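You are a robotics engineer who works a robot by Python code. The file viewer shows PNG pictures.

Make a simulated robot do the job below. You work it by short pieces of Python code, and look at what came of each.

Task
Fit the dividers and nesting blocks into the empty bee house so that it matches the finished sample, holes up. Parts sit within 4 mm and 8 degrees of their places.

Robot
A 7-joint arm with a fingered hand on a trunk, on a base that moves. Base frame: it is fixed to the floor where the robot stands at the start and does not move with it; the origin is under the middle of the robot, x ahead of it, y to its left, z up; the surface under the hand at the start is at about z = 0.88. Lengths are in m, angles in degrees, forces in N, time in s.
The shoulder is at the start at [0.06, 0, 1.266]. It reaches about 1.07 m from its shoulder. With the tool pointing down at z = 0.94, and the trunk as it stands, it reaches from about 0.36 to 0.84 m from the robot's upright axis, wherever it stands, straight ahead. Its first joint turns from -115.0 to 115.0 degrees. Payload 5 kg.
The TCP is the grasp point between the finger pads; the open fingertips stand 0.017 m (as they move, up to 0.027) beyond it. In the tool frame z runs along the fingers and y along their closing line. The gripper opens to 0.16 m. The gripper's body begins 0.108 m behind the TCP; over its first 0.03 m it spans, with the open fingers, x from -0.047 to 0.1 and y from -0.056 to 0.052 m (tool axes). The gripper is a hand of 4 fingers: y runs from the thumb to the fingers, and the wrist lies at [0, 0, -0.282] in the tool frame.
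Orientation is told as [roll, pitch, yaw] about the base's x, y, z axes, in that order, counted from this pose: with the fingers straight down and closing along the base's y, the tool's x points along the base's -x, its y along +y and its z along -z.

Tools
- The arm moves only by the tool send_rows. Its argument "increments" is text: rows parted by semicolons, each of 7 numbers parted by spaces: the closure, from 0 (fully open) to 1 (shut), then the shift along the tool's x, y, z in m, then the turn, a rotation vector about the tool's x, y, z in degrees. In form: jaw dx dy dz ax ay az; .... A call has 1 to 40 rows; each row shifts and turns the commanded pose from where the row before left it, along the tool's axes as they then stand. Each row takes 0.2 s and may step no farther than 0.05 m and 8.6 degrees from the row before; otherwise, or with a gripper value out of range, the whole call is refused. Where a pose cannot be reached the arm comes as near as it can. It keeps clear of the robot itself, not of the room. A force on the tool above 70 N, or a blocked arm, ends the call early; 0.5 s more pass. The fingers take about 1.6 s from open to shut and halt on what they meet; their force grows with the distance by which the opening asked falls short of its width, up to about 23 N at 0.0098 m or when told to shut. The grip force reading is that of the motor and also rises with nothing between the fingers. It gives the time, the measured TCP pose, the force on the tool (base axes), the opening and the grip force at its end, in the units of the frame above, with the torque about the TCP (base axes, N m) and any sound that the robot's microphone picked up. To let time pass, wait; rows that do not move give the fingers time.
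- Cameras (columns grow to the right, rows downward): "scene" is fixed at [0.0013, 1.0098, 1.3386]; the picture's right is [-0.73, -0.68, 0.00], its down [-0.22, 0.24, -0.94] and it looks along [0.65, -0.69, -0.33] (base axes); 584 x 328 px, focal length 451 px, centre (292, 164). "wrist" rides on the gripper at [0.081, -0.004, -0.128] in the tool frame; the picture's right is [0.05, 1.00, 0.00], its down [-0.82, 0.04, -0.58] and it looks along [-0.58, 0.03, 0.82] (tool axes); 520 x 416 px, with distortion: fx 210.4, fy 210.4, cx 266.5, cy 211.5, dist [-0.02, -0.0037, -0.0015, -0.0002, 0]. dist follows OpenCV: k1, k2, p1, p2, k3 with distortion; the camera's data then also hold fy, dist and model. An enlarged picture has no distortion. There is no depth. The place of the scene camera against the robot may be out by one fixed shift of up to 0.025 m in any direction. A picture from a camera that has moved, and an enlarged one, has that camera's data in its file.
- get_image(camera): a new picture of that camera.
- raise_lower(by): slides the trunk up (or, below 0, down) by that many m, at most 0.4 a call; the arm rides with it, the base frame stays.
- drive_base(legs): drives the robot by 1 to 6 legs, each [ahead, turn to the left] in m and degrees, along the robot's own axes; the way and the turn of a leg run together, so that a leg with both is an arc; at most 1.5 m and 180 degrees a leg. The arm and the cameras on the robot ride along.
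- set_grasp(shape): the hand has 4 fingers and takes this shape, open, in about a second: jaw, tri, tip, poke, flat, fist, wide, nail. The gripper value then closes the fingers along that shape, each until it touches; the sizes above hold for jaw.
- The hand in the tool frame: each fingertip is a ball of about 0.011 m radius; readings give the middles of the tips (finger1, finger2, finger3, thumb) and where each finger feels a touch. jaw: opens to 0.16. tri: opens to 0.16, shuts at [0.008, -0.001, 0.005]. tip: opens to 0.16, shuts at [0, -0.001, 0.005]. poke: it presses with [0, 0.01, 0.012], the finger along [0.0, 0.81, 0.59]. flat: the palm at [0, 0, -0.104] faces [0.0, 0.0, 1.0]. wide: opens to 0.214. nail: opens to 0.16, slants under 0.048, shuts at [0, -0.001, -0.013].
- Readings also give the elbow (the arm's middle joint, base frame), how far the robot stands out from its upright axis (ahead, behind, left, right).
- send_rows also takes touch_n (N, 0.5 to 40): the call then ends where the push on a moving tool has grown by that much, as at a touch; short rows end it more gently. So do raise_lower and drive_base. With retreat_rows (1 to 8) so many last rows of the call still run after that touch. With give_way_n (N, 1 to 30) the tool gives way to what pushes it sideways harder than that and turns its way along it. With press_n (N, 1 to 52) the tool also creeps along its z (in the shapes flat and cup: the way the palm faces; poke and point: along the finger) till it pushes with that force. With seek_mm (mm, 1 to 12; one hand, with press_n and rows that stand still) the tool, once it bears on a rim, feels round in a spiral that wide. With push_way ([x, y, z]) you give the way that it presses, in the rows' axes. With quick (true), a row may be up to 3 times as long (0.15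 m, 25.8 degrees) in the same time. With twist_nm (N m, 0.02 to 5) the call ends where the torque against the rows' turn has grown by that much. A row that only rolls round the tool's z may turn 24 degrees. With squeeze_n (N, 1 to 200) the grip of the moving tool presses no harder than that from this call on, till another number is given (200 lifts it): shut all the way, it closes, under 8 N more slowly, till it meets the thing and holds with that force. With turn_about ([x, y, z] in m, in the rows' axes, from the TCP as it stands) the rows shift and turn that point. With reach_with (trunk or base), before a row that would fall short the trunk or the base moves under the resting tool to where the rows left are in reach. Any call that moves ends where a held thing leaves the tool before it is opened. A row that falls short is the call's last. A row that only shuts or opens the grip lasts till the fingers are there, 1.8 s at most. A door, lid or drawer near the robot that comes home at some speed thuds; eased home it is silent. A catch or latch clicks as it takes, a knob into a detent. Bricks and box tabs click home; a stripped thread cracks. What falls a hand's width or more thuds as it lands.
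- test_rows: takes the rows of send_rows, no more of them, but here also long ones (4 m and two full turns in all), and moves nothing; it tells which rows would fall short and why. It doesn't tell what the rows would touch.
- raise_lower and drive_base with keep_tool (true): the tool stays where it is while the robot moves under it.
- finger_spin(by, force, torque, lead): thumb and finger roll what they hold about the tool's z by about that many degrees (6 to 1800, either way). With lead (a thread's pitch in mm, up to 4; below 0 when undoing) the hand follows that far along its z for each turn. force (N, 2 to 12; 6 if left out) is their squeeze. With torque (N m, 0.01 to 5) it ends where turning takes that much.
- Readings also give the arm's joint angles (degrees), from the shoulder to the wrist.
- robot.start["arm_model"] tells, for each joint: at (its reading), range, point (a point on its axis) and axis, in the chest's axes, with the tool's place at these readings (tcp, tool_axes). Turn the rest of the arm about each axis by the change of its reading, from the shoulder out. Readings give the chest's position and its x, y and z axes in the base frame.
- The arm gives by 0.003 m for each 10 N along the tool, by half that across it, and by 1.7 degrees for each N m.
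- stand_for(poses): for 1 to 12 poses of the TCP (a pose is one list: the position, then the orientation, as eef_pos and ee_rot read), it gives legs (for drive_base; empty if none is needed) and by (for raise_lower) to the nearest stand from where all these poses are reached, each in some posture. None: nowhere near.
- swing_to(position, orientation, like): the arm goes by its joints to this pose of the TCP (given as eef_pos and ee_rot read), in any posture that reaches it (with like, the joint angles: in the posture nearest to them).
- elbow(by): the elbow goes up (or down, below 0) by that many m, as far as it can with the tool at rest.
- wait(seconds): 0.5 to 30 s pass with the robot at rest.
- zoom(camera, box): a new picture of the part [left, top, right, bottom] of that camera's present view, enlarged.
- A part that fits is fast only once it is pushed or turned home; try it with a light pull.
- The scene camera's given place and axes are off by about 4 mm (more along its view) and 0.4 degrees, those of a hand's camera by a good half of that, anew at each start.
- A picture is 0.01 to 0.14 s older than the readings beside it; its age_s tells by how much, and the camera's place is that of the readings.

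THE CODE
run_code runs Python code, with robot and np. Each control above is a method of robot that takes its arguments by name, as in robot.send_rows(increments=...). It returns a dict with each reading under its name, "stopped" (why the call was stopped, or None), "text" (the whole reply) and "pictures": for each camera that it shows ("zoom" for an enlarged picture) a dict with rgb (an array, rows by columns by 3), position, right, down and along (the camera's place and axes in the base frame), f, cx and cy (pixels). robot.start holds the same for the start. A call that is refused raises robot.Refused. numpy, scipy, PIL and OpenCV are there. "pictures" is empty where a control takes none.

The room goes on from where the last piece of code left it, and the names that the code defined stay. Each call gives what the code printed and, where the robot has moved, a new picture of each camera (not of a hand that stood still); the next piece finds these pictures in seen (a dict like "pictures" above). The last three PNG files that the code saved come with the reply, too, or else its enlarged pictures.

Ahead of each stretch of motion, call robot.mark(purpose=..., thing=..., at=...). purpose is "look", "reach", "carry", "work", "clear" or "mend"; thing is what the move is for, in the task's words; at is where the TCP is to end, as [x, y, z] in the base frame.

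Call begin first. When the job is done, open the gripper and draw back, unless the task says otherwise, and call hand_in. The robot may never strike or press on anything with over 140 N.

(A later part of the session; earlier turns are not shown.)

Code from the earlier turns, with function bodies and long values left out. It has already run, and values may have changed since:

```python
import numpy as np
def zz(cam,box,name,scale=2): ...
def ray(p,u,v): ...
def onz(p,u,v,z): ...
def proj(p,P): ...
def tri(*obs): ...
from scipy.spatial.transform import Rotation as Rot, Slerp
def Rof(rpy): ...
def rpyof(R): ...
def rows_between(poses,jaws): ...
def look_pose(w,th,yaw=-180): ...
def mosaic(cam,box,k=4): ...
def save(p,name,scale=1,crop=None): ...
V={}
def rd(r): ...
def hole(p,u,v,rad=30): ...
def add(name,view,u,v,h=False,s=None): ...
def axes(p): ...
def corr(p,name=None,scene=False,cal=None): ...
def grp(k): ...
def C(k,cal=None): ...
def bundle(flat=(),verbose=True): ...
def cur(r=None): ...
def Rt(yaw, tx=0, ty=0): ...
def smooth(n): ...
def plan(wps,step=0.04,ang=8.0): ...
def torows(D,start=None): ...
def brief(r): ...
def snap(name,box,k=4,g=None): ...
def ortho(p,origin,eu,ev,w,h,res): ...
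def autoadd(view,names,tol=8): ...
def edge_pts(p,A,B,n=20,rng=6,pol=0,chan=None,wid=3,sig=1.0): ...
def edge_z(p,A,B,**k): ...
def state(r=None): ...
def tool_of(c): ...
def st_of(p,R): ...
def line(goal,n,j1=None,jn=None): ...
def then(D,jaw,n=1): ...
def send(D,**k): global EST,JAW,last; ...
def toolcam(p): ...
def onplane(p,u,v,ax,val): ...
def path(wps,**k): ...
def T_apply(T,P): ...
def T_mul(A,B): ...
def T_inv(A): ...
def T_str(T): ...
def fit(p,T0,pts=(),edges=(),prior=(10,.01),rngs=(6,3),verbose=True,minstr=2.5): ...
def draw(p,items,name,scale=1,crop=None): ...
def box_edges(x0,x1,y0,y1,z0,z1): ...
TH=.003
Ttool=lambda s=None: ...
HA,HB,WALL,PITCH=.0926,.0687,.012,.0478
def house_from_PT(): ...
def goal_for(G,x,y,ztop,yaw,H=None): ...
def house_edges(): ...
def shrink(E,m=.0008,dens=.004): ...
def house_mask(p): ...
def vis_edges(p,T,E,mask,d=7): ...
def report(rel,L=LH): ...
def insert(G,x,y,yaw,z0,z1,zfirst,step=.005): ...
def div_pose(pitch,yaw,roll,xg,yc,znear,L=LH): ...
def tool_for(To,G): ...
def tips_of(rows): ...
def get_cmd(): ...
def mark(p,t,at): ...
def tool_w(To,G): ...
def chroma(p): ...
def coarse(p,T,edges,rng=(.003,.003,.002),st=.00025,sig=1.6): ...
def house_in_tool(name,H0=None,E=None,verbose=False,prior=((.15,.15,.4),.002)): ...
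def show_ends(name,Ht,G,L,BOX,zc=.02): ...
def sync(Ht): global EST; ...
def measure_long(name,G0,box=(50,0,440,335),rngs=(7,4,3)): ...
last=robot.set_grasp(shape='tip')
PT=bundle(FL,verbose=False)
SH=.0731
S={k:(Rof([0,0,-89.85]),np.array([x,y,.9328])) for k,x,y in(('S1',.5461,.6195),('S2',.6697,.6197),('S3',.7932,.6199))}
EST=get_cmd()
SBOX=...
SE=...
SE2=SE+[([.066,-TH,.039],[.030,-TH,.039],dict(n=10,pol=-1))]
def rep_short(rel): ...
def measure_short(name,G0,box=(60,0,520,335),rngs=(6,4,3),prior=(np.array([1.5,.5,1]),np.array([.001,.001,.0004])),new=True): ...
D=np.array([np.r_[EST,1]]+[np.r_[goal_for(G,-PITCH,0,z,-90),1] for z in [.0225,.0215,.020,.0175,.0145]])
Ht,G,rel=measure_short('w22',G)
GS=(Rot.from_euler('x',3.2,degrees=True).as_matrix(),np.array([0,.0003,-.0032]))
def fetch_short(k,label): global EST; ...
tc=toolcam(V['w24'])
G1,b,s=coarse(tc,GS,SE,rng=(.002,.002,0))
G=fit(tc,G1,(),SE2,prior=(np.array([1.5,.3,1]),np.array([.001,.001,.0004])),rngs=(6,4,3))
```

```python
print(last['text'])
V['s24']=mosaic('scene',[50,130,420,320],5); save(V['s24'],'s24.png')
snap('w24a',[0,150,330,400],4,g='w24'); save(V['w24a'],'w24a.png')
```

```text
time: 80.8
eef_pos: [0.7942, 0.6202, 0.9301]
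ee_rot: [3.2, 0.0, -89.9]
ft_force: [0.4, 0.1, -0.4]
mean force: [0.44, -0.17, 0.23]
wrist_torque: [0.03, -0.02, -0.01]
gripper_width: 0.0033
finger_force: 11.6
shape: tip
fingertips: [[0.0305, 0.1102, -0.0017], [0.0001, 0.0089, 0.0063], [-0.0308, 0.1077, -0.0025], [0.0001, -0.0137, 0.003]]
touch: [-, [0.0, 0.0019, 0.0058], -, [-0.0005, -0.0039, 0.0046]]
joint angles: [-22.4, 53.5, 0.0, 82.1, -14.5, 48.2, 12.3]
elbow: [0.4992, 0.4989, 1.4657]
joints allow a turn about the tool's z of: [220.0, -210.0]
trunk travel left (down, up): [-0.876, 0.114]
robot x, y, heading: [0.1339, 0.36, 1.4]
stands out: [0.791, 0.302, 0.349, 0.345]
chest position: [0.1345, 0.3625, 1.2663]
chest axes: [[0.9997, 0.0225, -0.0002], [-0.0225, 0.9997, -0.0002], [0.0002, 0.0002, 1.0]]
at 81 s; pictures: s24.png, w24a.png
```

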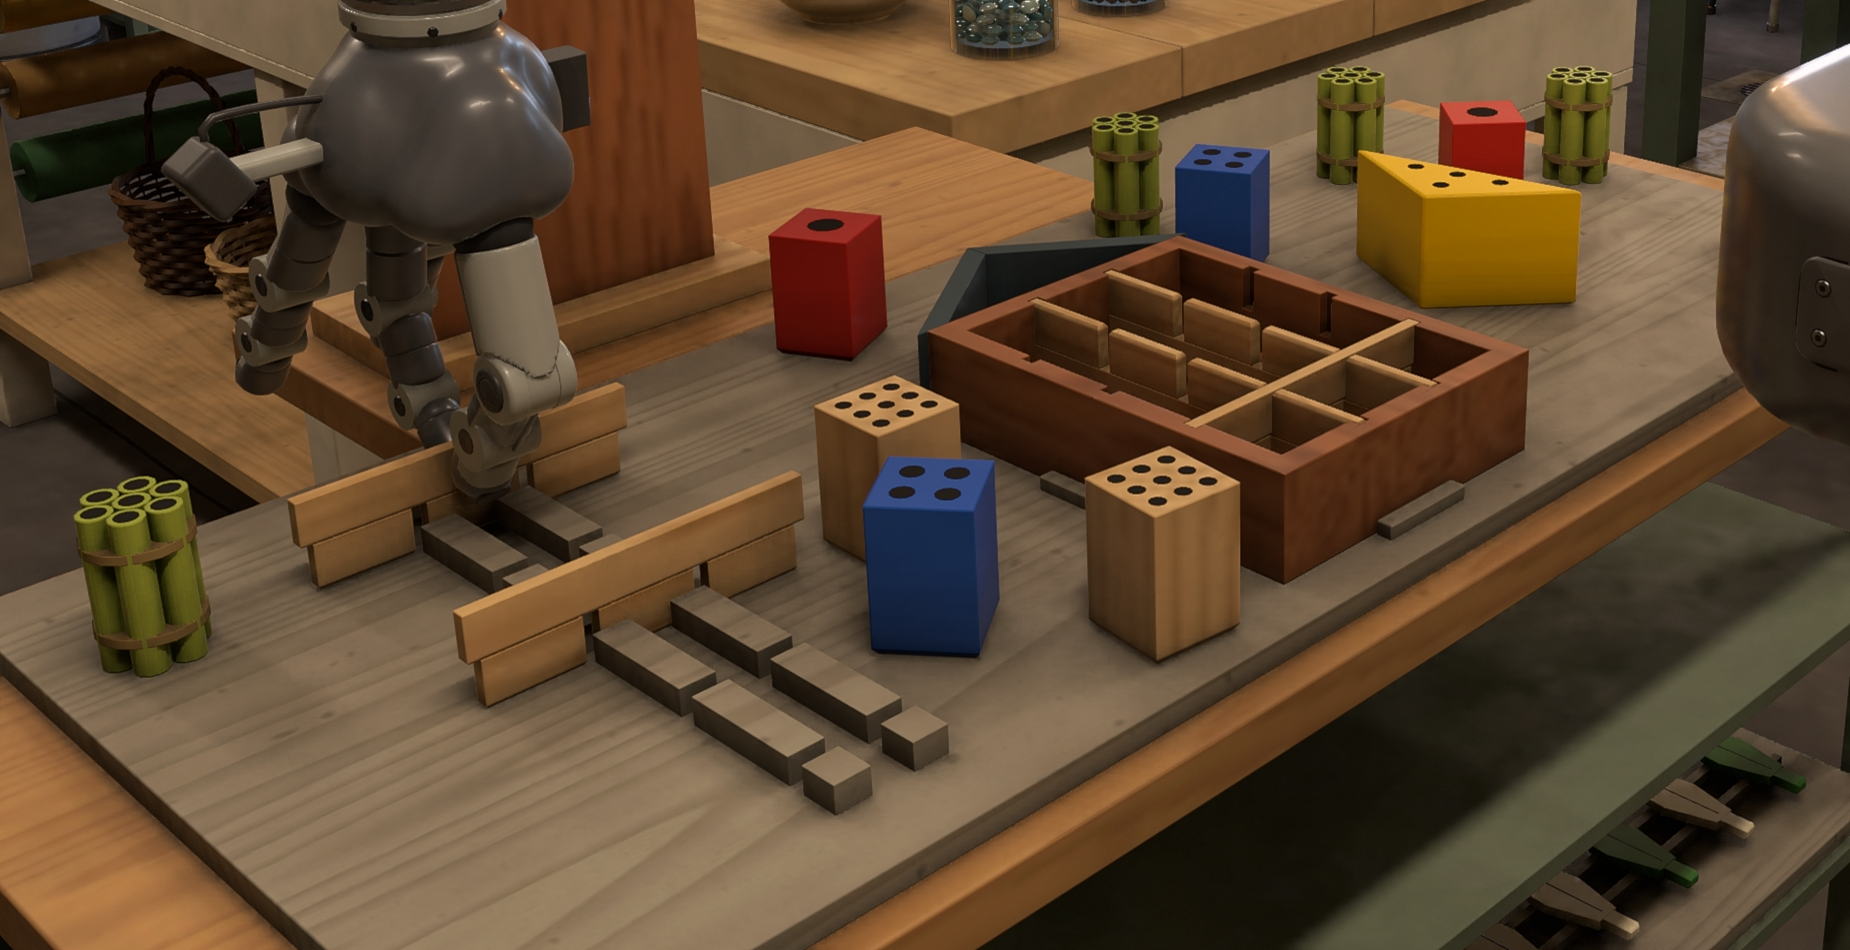

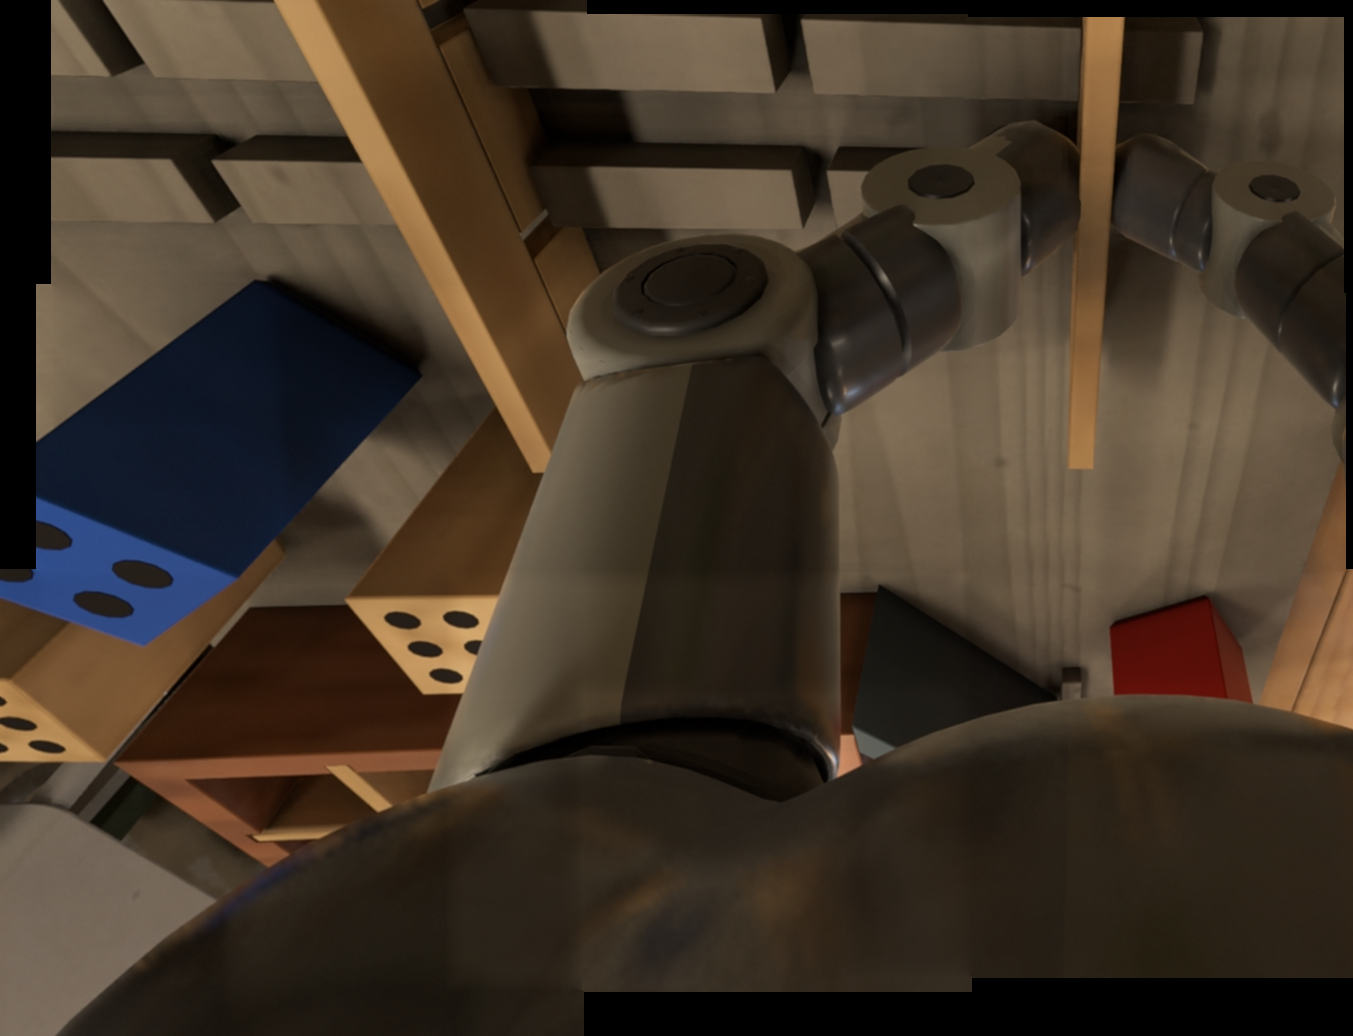

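```python
cs=C('s24'); print('blueB now',np.mean([onz(cs,*hole(V['s24'],u,v),.955) for u,v in[(911,471),(956,473),(901,492),(947,494)]],0),'was',np.mean([PT['blueB%d'%i] for i in range(4)],0))
def carry_short(G,xs,label):
    g=goal_for(G,xs,0,0.0455,-90); e=EST; print('hover',g)
    mark('carry',label,g-[0,0,.031,0,0,0])
    D1=np.array([np.r_[e,1],np.r_[e+[0,0,.004,0,0,0],1],np.r_[e+[0,0,.014,0,0,0],1],np.r_[e+[0,0,.032,0,0,0],1]])
    D2=plan([D1[-1],np.r_[e+[0,-.002,.062,0,0,0],1],[e[0]+.2*(g[0]-e[0]),.575,1.018,g[3],g[4],g[5],1],[e[0]+.6*(g[0]-e[0]),.48,1.022,g[3],g[4],g[5],1],np.r_[g+[.08*(e[0]-g[0]),.022,.027,0,0,0],1],np.r_[g+[0,0,.008,0,0,0],1]],step=.036)
    D=np.vstack([D1,D2[1:],np.r_[g+[0,0,.002,0,0,0],1],np.r_[g,1]]); print(D[:,:3].round(3).tolist())
    t=robot.test_rows(increments=torows(D))['text']; assert t.startswith('every'),t
    send(D)
G=(GS[0],np.array([0,-.0005,-.0035]))
carry_short(G,PITCH,'second short divider')
Ht,G,rel=measure_short('w25',G,box=(0,0,440,335),prior=(np.array([2.5,.5,1]),np.array([.001,.001,.0004])))
V['s25']=mosaic('scene',[225,150,335,225],6); save(V['s25'],'s25.png',2)
```

```text
blueB now [0.5897 0.5454 0.955 ] was [0.5929 0.4836 0.9548]
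hover [  0.6694   0.3505   0.9827 -89.8655   0.0075  -3.2   ]
[[0.793, 0.62, 0.93], [0.793, 0.62, 0.934], [0.793, 0.62, 0.944], [0.793, 0.62, 0.962], [0.793, 0.619, 0.976], [0.789, 0.611, 1.002], [0.772, 0.582, 1.017], [0.755, 0.551, 1.02], [0.737, 0.519, 1.021], [0.721, 0.486, 1.022], [0.708, 0.452, 1.021], [0.696, 0.418, 1.018], [0.684, 0.384, 1.012], [0.674, 0.36, 1.001], [0.669, 0.351, 0.991], [0.669, 0.351, 0.985], [0.669, 0.351, 0.983]]
t 84.3 stop None pos [0.6708, 0.351, 0.9833] rot [3.2, 0.1, -89.9] F [-0.9, 0.1, -0.1] T [0.03, 0.0, -0.02] w 0.0032 gf 11.8 q [3.2, 29.9, 0.2, 119.6, -8.0, 31.8, -10.0]
   touch [None, [-0.0004, 0.002, 0.0049], None, [0.0001, -0.0041, 0.0042]]
   joints allow a turn about the tool's z of [270.0, -200.0]
  read-EST (mm,deg) [ 1.38  0.48  0.6  -0.04  0.1   0.  ]
 house coarse [ 1.5 -0.5  0. ] 0.097 fine pos mm [-0.05 -0.03 -0.33] rot deg [-0.08  0.07 -0.04]
 edge res [(0, 16, -0.1), (1, 16, -1.3), (2, 16, -0.0), (3, 15, 2.6), (4, 4, -0.0), (5, 4, -0.0), (6, 10, 0.0)]
 sd [0.1  0.48 0.06] [0.06 0.06 0.64]
G pos mm [-0.12 -0.46 -2.48] rot deg [ 3.33 -0.97  0.11] [0. 0. 0.]
 top centre [47.44  0.88 44.84] ypr [-90.13  -0.88   0.12] 
 ears [[47.56, 73.66, 23.72], [47.24, -72.52, 25.96]] 
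 teeth [[47.51, 68.26, 3.8], [47.21, -67.73, 5.88]]
 tool [  0.669    0.3515   0.983  -89.8579   0.0967  -3.211 ] 
 cmd  [  0.6694   0.3505   0.9827 -89.8655   0.0075  -3.2   ]
at 84 s; pictures: scene, wrist, ends.png, s25.png
```

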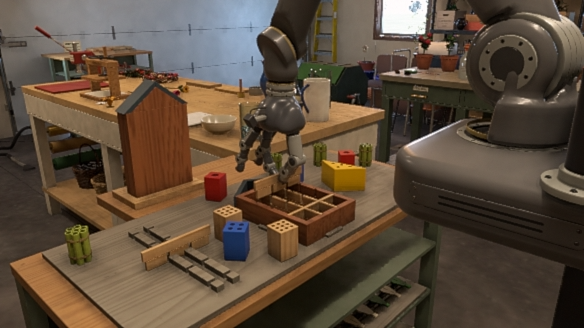

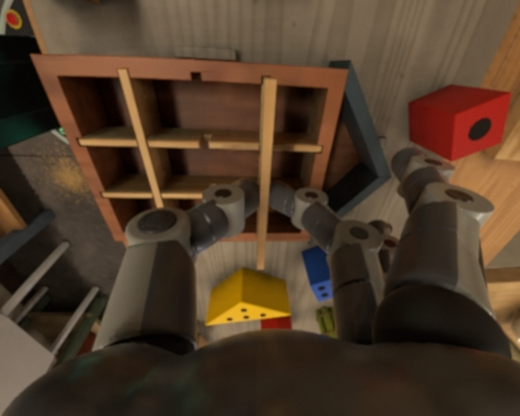

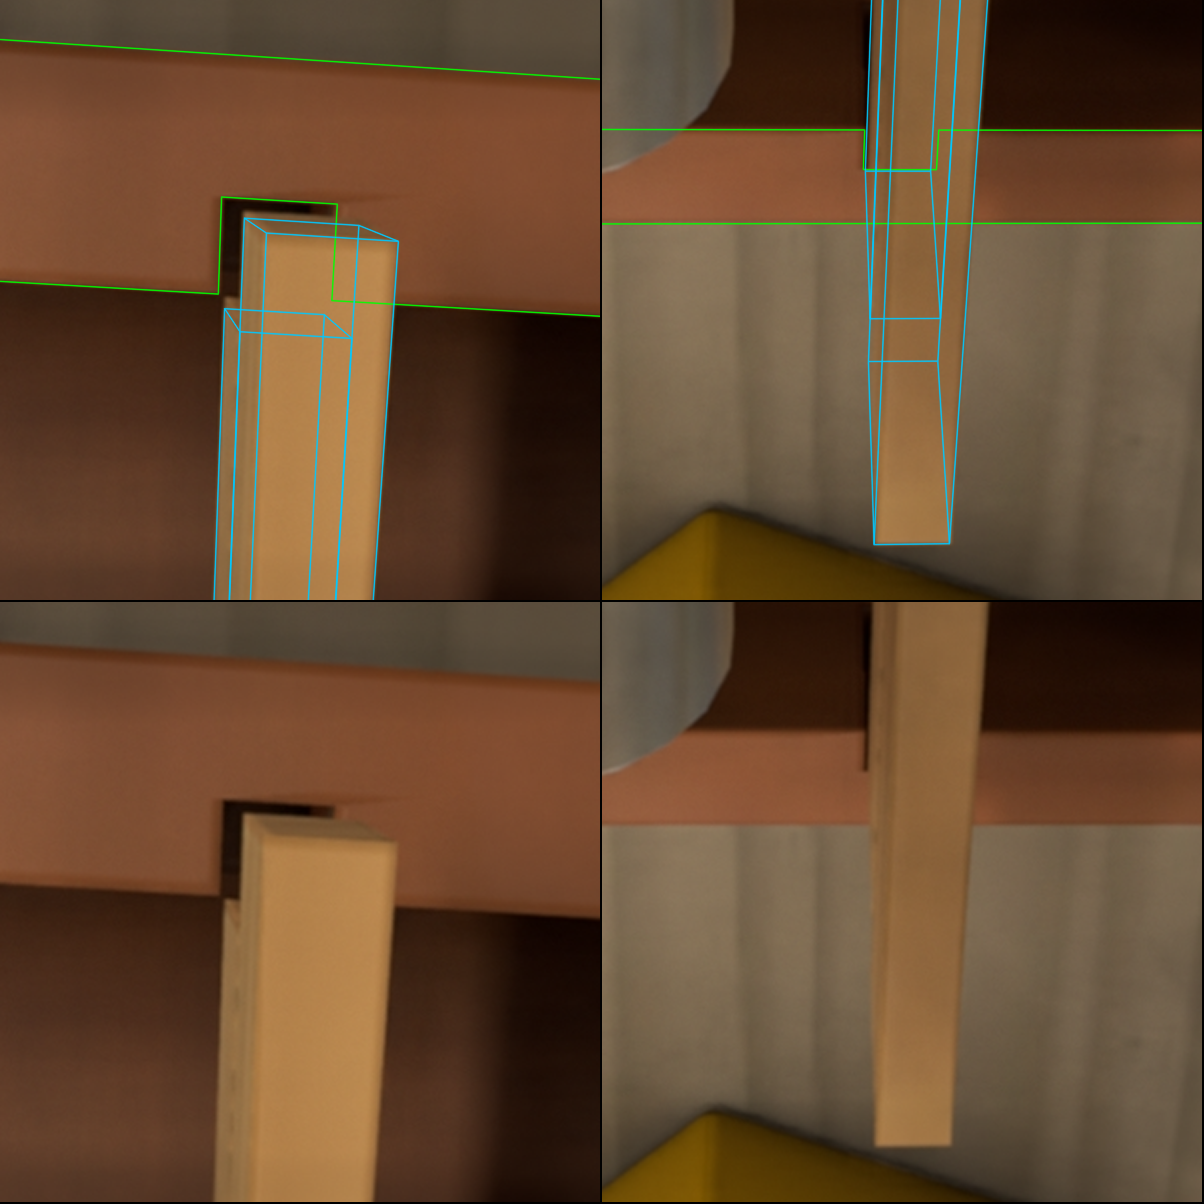

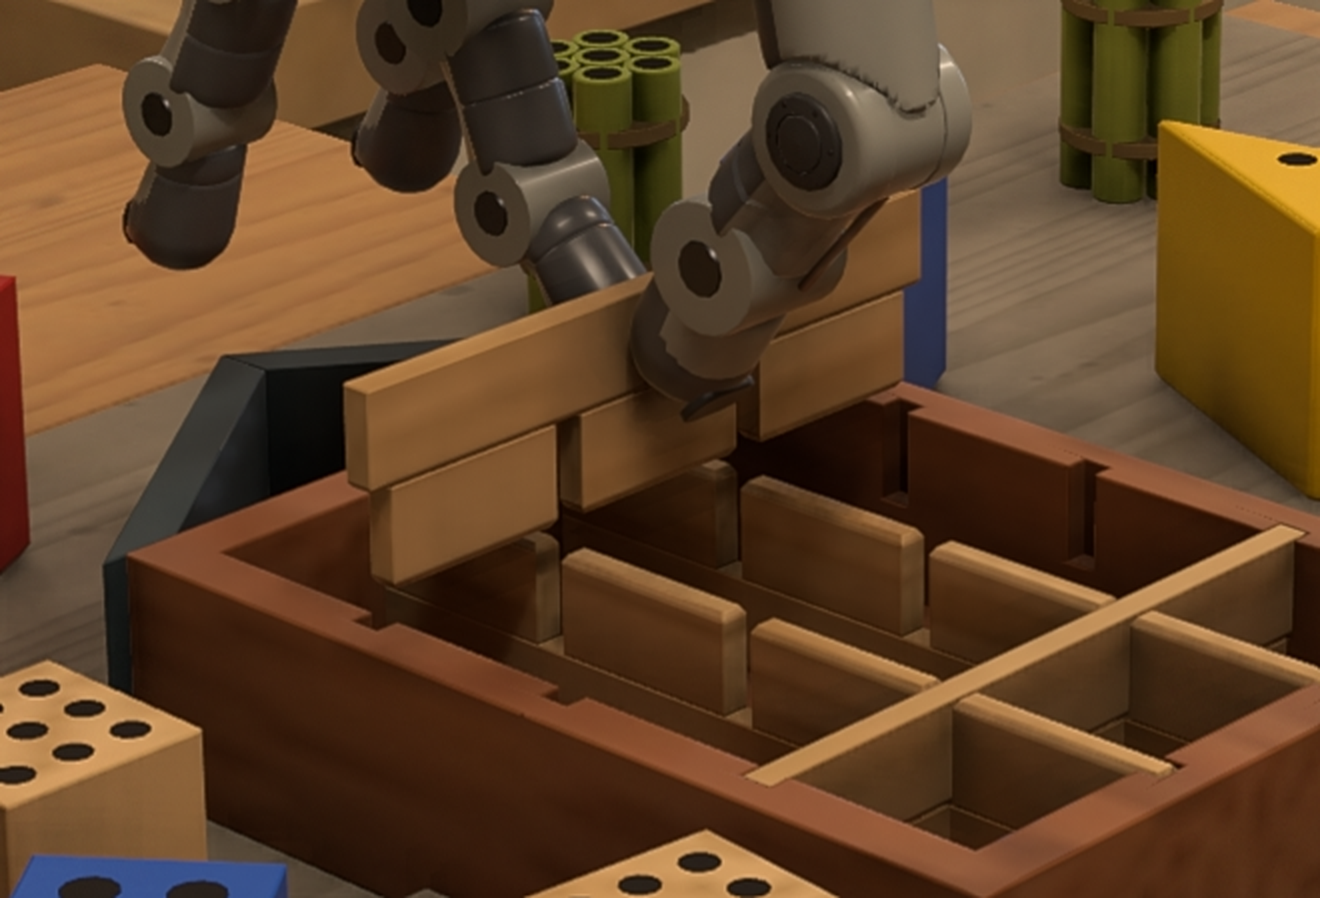

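```python
SE2=SE[:3]+SE[4:]+[([.066,-TH,.039],[.030,-TH,.039],dict(n=10,pol=-1)),([-.028,-TH,.039],[-.064,-TH,.039],dict(n=10,pol=-1))]
PRI=(np.array([1.5,.1,1]),np.array([.001,.001,.001]))
Ht,G,rel=measure_short('w25',(Rot.from_euler('xz',[3.3,.1],degrees=True).as_matrix(),np.array([0,-.0005,-.0036])),prior=PRI,new=False)
```

```text
house coarse [ 1.5 -0.5  0. ] 0.097 fine pos mm [-0.05 -0.03 -0.33] rot deg [-0.08  0.07 -0.04]
 edge res [(0, 16, -0.2), (1, 16, -1.1), (2, 11, 0.5), (3, 4, 0.0), (4, 4, -0.1), (5, 10, -0.1), (6, 8, 0.3)]
 sd [0.07 0.11 0.03] [0.04 0.04 0.19]
G pos mm [-0.02 -0.54 -3.75] rot deg [ 3.12 -0.03  0.07] [0. 0. 0.]
 top centre [47.3   0.98 46.1 ] ypr [-90.05   0.06  -0.09] 
 ears [[47.4, 74.1, 26.18], [47.26, -72.1, 26.02]] 
 teeth [[47.42, 69.02, 6.17], [47.29, -66.98, 6.02]]
 tool [  0.669    0.3515   0.983  -89.8579   0.0967  -3.211 ] 
 cmd  [  0.6694   0.3505   0.9827 -89.8655   0.0075  -3.2   ]
at 84 s; pictures: ends.png
```

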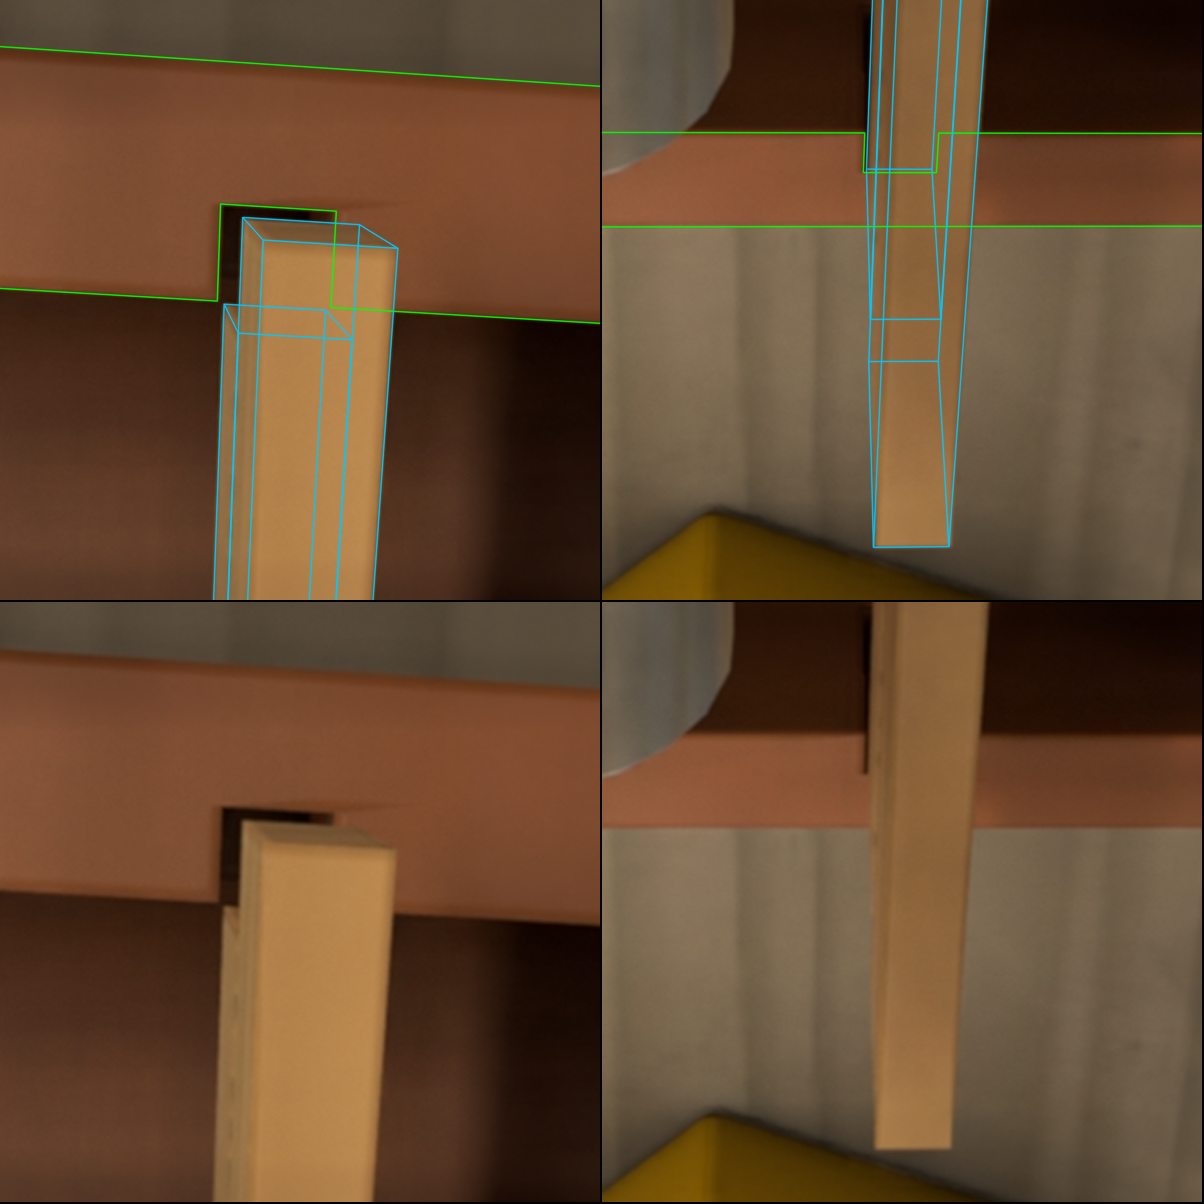

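```python
def down_short(G,xs,zs,**k):
    D=np.array([np.r_[EST,1]]+[np.r_[goal_for(G,xs,0,z,-90),1] for z in zs]); return send(D,touch_n=2.5,**k)
sync(Ht); down_short(G,PITCH,[.044,.042,.037,.032,.027,.0225])
Ht,G,rel=measure_short('w26',G,box=(0,0,440,335),prior=PRI)
V['s26']=mosaic('scene',[225,150,335,225],6); save(V['s26'],'s26.png',2)
```

```text
t 85.9 stop None pos [0.6699, 0.3491, 0.9592] rot [3.2, 0.0, -89.9] F [0.4, -0.5, -0.9] T [0.01, 0.0, -0.01] w 0.0032 gf 12.0 q [3.3, 32.8, 0.2, 119.4, -7.2, 28.6, -9.2]
   touch [None, [-0.0001, 0.002, 0.0056], None, [0.0002, -0.0038, 0.0034]]
   joints allow a turn about the tool's z of [260.0, -200.0]
  read-EST (mm,deg) [ 0.43 -1.44 -0.25 -0.1  -0.03 -0.08]
 house coarse [ 1.25  0.   -1.  ] 0.101 fine pos mm [-0.01 -0.04  0.21] rot deg [-0.06 -0.03 -0.04]
 edge res [(0, 16, -0.1), (1, 16, -0.1), (2, 14, 0.1), (3, 4, 0.0), (4, 4, -0.0), (5, 10, -0.1), (6, 8, 0.2)]
 sd [0.06 0.1  0.03] [0.04 0.03 0.17]
G pos mm [-0.02 -0.49 -3.71] rot deg [ 3.18 -0.04  0.03] [0.   0.25 0.  ]
 top centre [47.8  -0.34 23.59] ypr [-90.03   0.01  -0.02] 
 ears [[47.84, 72.76, 3.6], [47.77, -73.44, 3.58]] 
 teeth [[47.85, 67.67, -16.4], [47.78, -68.33, -16.42]]
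 tool [  0.6694   0.3502   0.9606 -89.8607   0.057   -3.1932] 
 cmd  [  0.6695   0.3505   0.9594 -89.8009   0.0369  -3.1243]
at 86 s; pictures: scene, wrist, ends.png, s26.png
```

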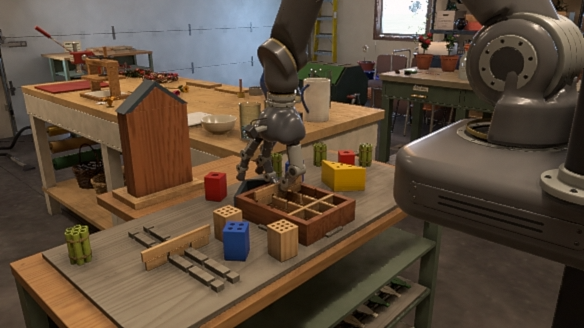

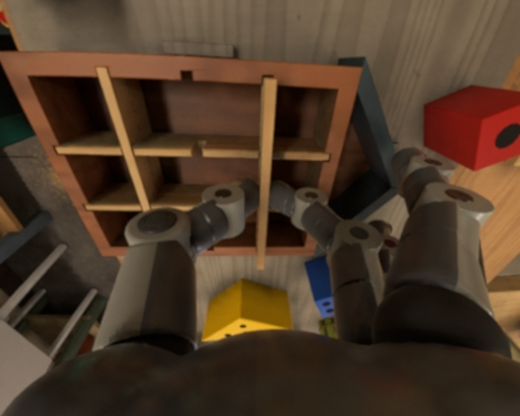

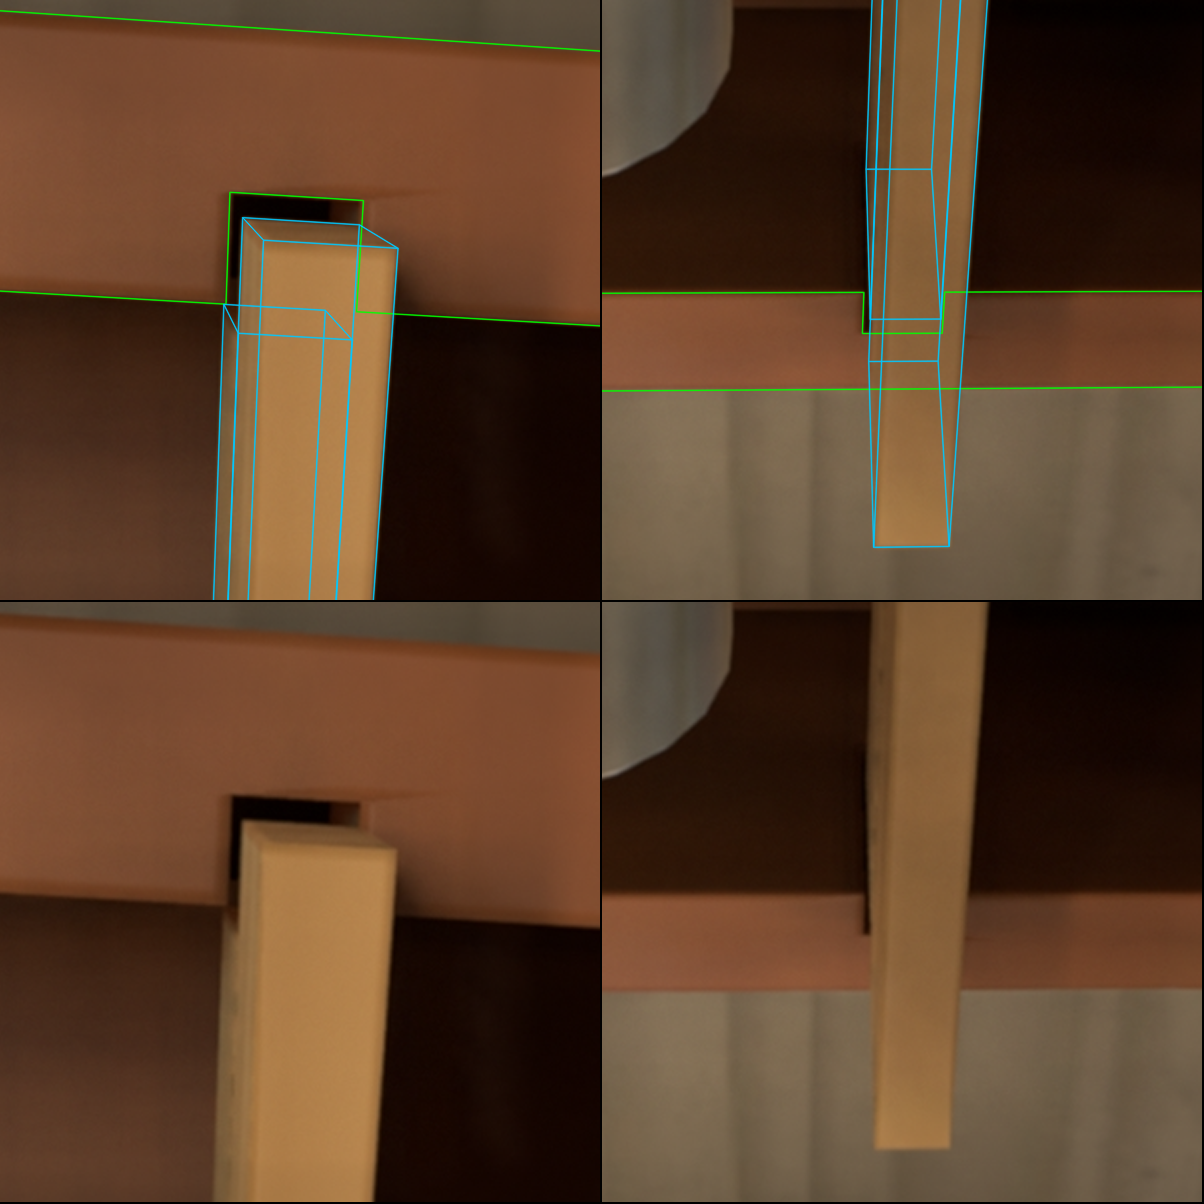

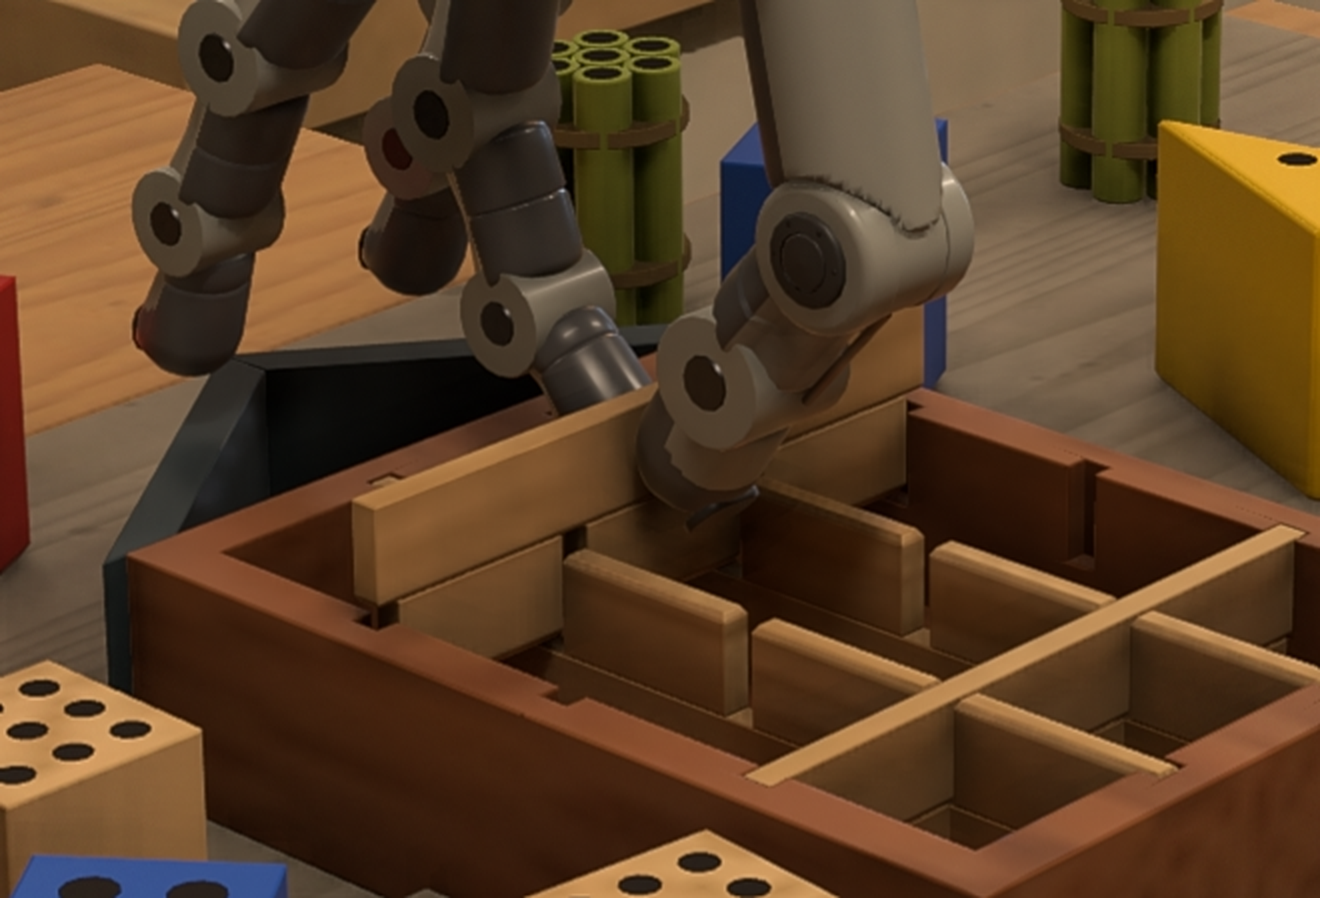

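```python
sync(Ht); down_short(G,PITCH,[.022,.020,.0175,.0142])
Ht,G,rel=measure_short('w27',G,box=(0,0,440,335),prior=(np.array([1.5,1,1]),np.array([.001,.001,.0003])))
ears=T_apply(rel,[[SH,0,.02],[-SH,0,.02]])
if ears[:,2].max()<-.0035 and not last['stopped']:
    mark('clear','second short divider',EST+[0,0,.04,0,0,0])
    send(then(np.array([np.r_[EST,1]]),.84,1))
V['s27']=mosaic('scene',[225,150,360,235],6); save(V['s27'],'s27.png',1.6)
```

```text
t 87.1 stop None pos [0.671, 0.3502, 0.9485] rot [3.2, 0.0, -89.9] F [-0.4, 0.2, -0.9] T [-0.03, -0.01, 0.0] w 0.0032 gf 12.5 q [3.3, 34.1, 0.2, 119.2, -6.9, 27.2, -8.8]
   touch [None, [-0.0002, 0.0022, 0.0053], None, [0.0004, -0.0038, 0.0049]]
   joints allow a turn about the tool's z of [260.0, -210.0]
  read-EST (mm,deg) [ 1.58 -0.34 -2.68 -0.07 -0.04 -0.02]
 house coarse [0.25 0.25 0.  ] 0.099 fine pos mm [0.1  0.13 0.18] rot deg [-0.07  0.02  0.02]
 edge res [(0, 16, 0.0), (1, 16, 0.2), (2, 15, -0.1), (3, 4, 0.0), (4, 4, -0.0), (5, 10, -0.1), (6, 5, 0.1)]
 sd [0.06 0.2  0.03] [0.04 0.03 0.26]
G pos mm [-0.01 -0.48 -3.75] rot deg [ 3.18 -0.01  0.01] [0. 0. 0.]
 top centre [47.68  0.34 13.38] ypr [-90.05   0.05   0.04] 
 ears [[47.72, 73.46, -6.56], [47.6, -72.74, -6.69]] 
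 teeth [[47.7, 68.37, -26.56], [47.59, -67.63, -26.68]]
 tool [  0.6693   0.3509   0.9503 -89.9062   0.0654  -3.1411] 
 cmd  [  0.6694   0.3505   0.9512 -89.8335   0.0495  -3.1778]
t 88.6 stop None pos [0.6712, 0.3501, 0.9488] rot [3.2, 0.0, -89.9] F [0.4, 0.4, -0.8] T [-0.01, -0.02, -0.01] w 0.0259 gf 0.1 q [3.3, 34.1, 0.2, 119.2, -6.9, 27.2, -8.8]
   mean force [0.01, -0.07, 0.03]
   joints allow a turn about the tool's z of [260.0, -210.0]
  read-EST (mm,deg) [ 1.78 -0.44 -2.38 -0.07 -0.04 -0.02]
at 89 s; pictures: scene, wrist, ends.png, s27.png
```

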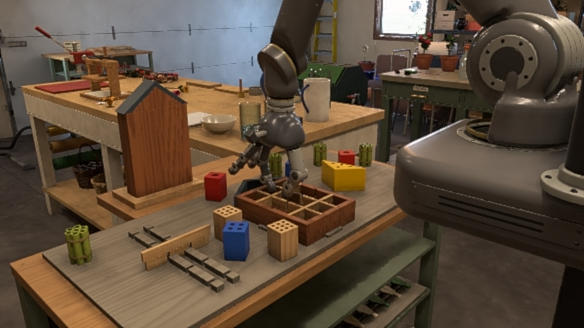

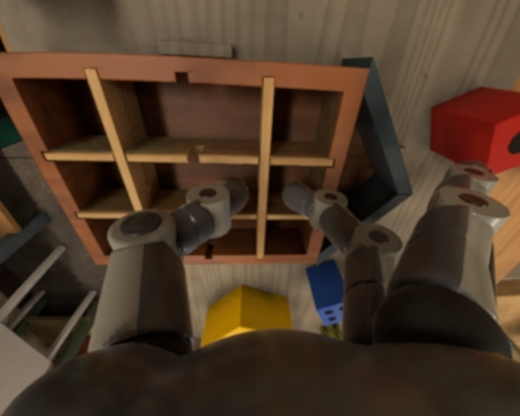

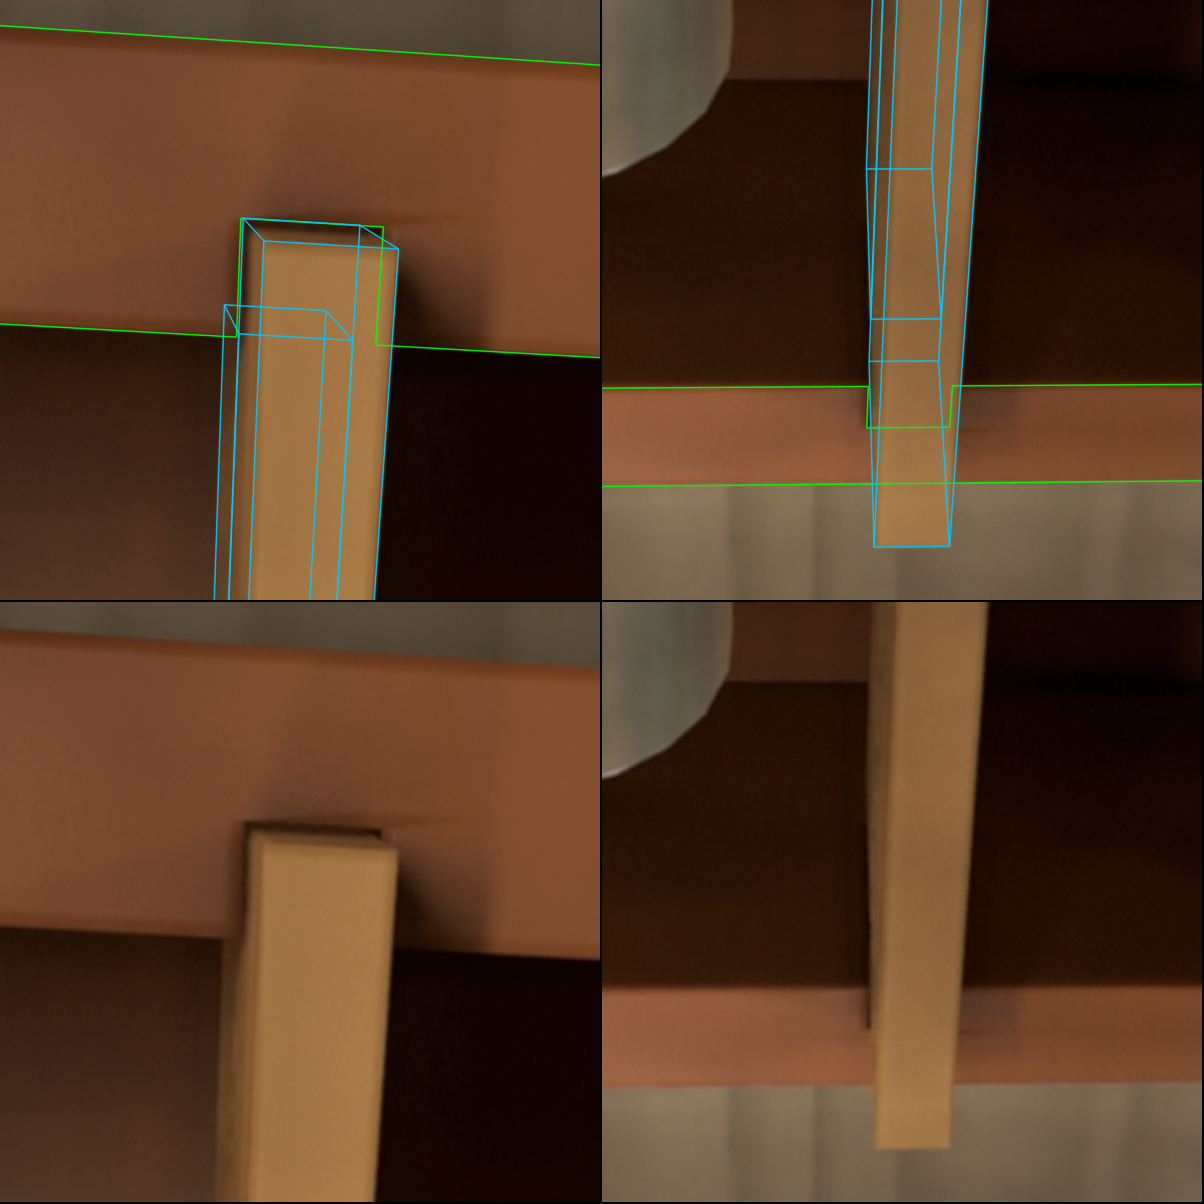

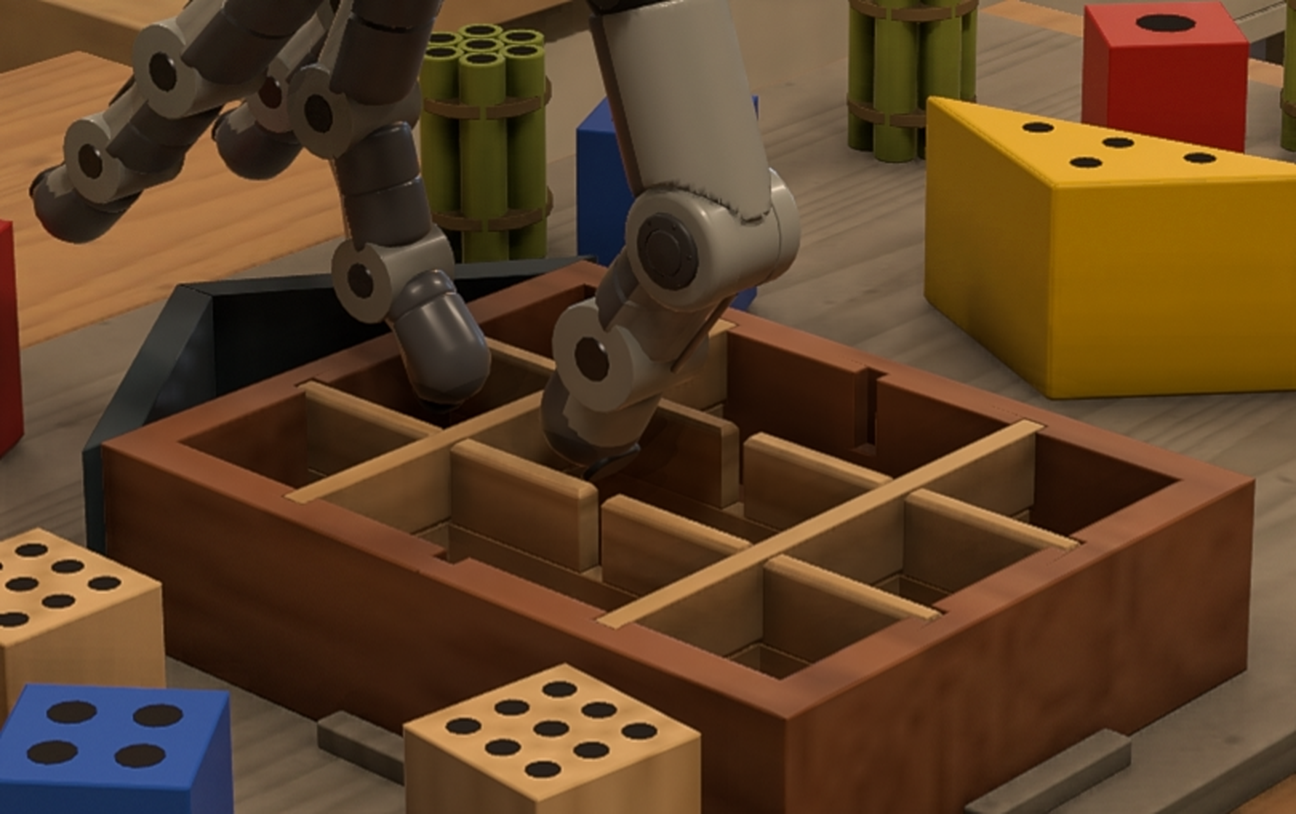

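```python
GS=(Rot.from_euler('x',3.2,degrees=True).as_matrix(),np.array([0,-.0002,-.0032]))
fetch_short('S2','third short divider')
assert .001<last['gripper_width']<.007
snap('w28',[200,45,340,320],6); tc=toolcam(V['w28'])
G1,b,s=coarse(tc,GS,SE,rng=(.002,.002,0)); G=fit(tc,G1,(),SE2,prior=PRI,rngs=(6,4,3)); print(T_str(G))
assert np.linalg.norm(G[1]-GS[1])<.003
G=(GS[0],G[1])
carry_short(G,0,'third short divider')
Ht,G,rel=measure_short('w29',G,box=(20,0,460,335),prior=PRI)
V['s29']=mosaic('scene',[235,155,345,230],6); save(V['s29'],'s29.png',2)
```

```text
grasp [  0.6701   0.6197   0.9296 -89.8502   0.0084  -3.2   ]
[[0.67, 0.35, 0.95], [0.67, 0.35, 0.965], [0.67, 0.365, 0.991], [0.67, 0.401, 1.003], [0.67, 0.439, 1.005], [0.67, 0.477, 1.004], [0.67, 0.516, 1.003], [0.67, 0.554, 1.002], [0.67, 0.59, 0.993], [0.67, 0.611, 0.97], [0.67, 0.62, 0.958], [0.67, 0.62, 0.942], [0.67, 0.62, 0.933], [0.67, 0.62, 0.93]]
t 93.6 stop None pos [0.6703, 0.6201, 0.9293] rot [3.2, 0.0, -89.9] F [-0.2, 0.6, -0.5] T [-0.03, 0.0, -0.03] w 0.0023 gf 11.9 q [-27.6, 42.3, 0.3, 106.5, -11.9, 32.9, 23.6]
   mean force [0.07, 0.15, 0.09]
   touch [None, [-0.0004, 0.0018, 0.006], None, [-0.0006, -0.004, 0.0039]]
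   joints allow a turn about the tool's z of [220.0, -230.0]
  read-EST (mm,deg) [ 0.22  0.4  -0.32 -0.05 -0.   -0.  ]
[[0.0298, 0.1076, -0.0018], [0.0003, 0.0088, 0.0064], [-0.0298, 0.1077, -0.0024], [-0.0004, -0.0139, 0.0039]]
 edge res [(0, 16, 0.1), (1, 16, 0.1), (2, 15, -0.1), (3, 4, 0.0), (4, 4, -0.0), (5, 10, -0.1), (6, 7, 0.1)]
 sd [0.06 0.1  0.02] [0.04 0.02 0.16]
pos mm [-0.66 -0.71 -3.74] rot deg [1.85 0.   0.02]
hover [  0.6218   0.3511   0.9825 -89.8655   0.0075  -3.2   ]
[[0.67, 0.62, 0.93], [0.67, 0.62, 0.934], [0.67, 0.62, 0.944], [0.67, 0.62, 0.962], [0.67, 0.619, 0.975], [0.669, 0.612, 1.001], [0.662, 0.583, 1.016], [0.655, 0.55, 1.02], [0.648, 0.517, 1.021], [0.642, 0.484, 1.022], [0.637, 0.45, 1.021], [0.632, 0.417, 1.018], [0.627, 0.384, 1.012], [0.623, 0.36, 1.0], [0.622, 0.351, 0.99], [0.622, 0.351, 0.984], [0.622, 0.351, 0.982]]
t 97.2 stop None pos [0.6228, 0.3513, 0.9835] rot [3.2, 0.1, -89.9] F [-0.3, 0.4, -0.1] T [-0.01, -0.02, -0.02] w 0.0023 gf 12.3 q [3.2, 25.6, 0.2, 128.0, -6.6, 26.8, -8.8]
   touch [None, [-0.0002, 0.0022, 0.0056], None, [-0.0001, -0.0042, 0.0046]]
   joints allow a turn about the tool's z of [280.0, -210.0]
  read-EST (mm,deg) [ 0.95  0.23  1.03 -0.04  0.1   0.  ]
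 house coarse [-0.25  0.5   0.5 ] 0.104 fine pos mm [ 0.18 -0.08 -0.1 ] rot deg [-0.02  0.09 -0.05]
 edge res [(0, 16, -0.1), (1, 16, -0.8), (2, 16, 0.2), (3, 4, 0.0), (4, 4, -0.1), (5, 10, -0.1), (6, 8, 0.2)]
 sd [0.06 0.1  0.03] [0.04 0.03 0.17]
G pos mm [-0.26 -0.64 -4.06] rot deg [ 2.55 -0.02  0.07] [0.   0.25 0.  ]
 top centre [-0.64  1.3  46.14] ypr [-90.07   0.06  -0.69] 
 ears [[-0.31, 74.42, 26.22], [-0.48, -71.78, 26.06]] 
 teeth [[-0.08, 69.34, 6.21], [-0.23, -66.66, 6.07]]
 tool [  0.6212   0.352    0.9828 -89.8663   0.0858  -3.2367] 
 cmd  [  0.6218   0.3511   0.9825 -89.8655   0.0075  -3.2   ]
at 97 s; pictures: scene, wrist, ends.png, s29.png
```

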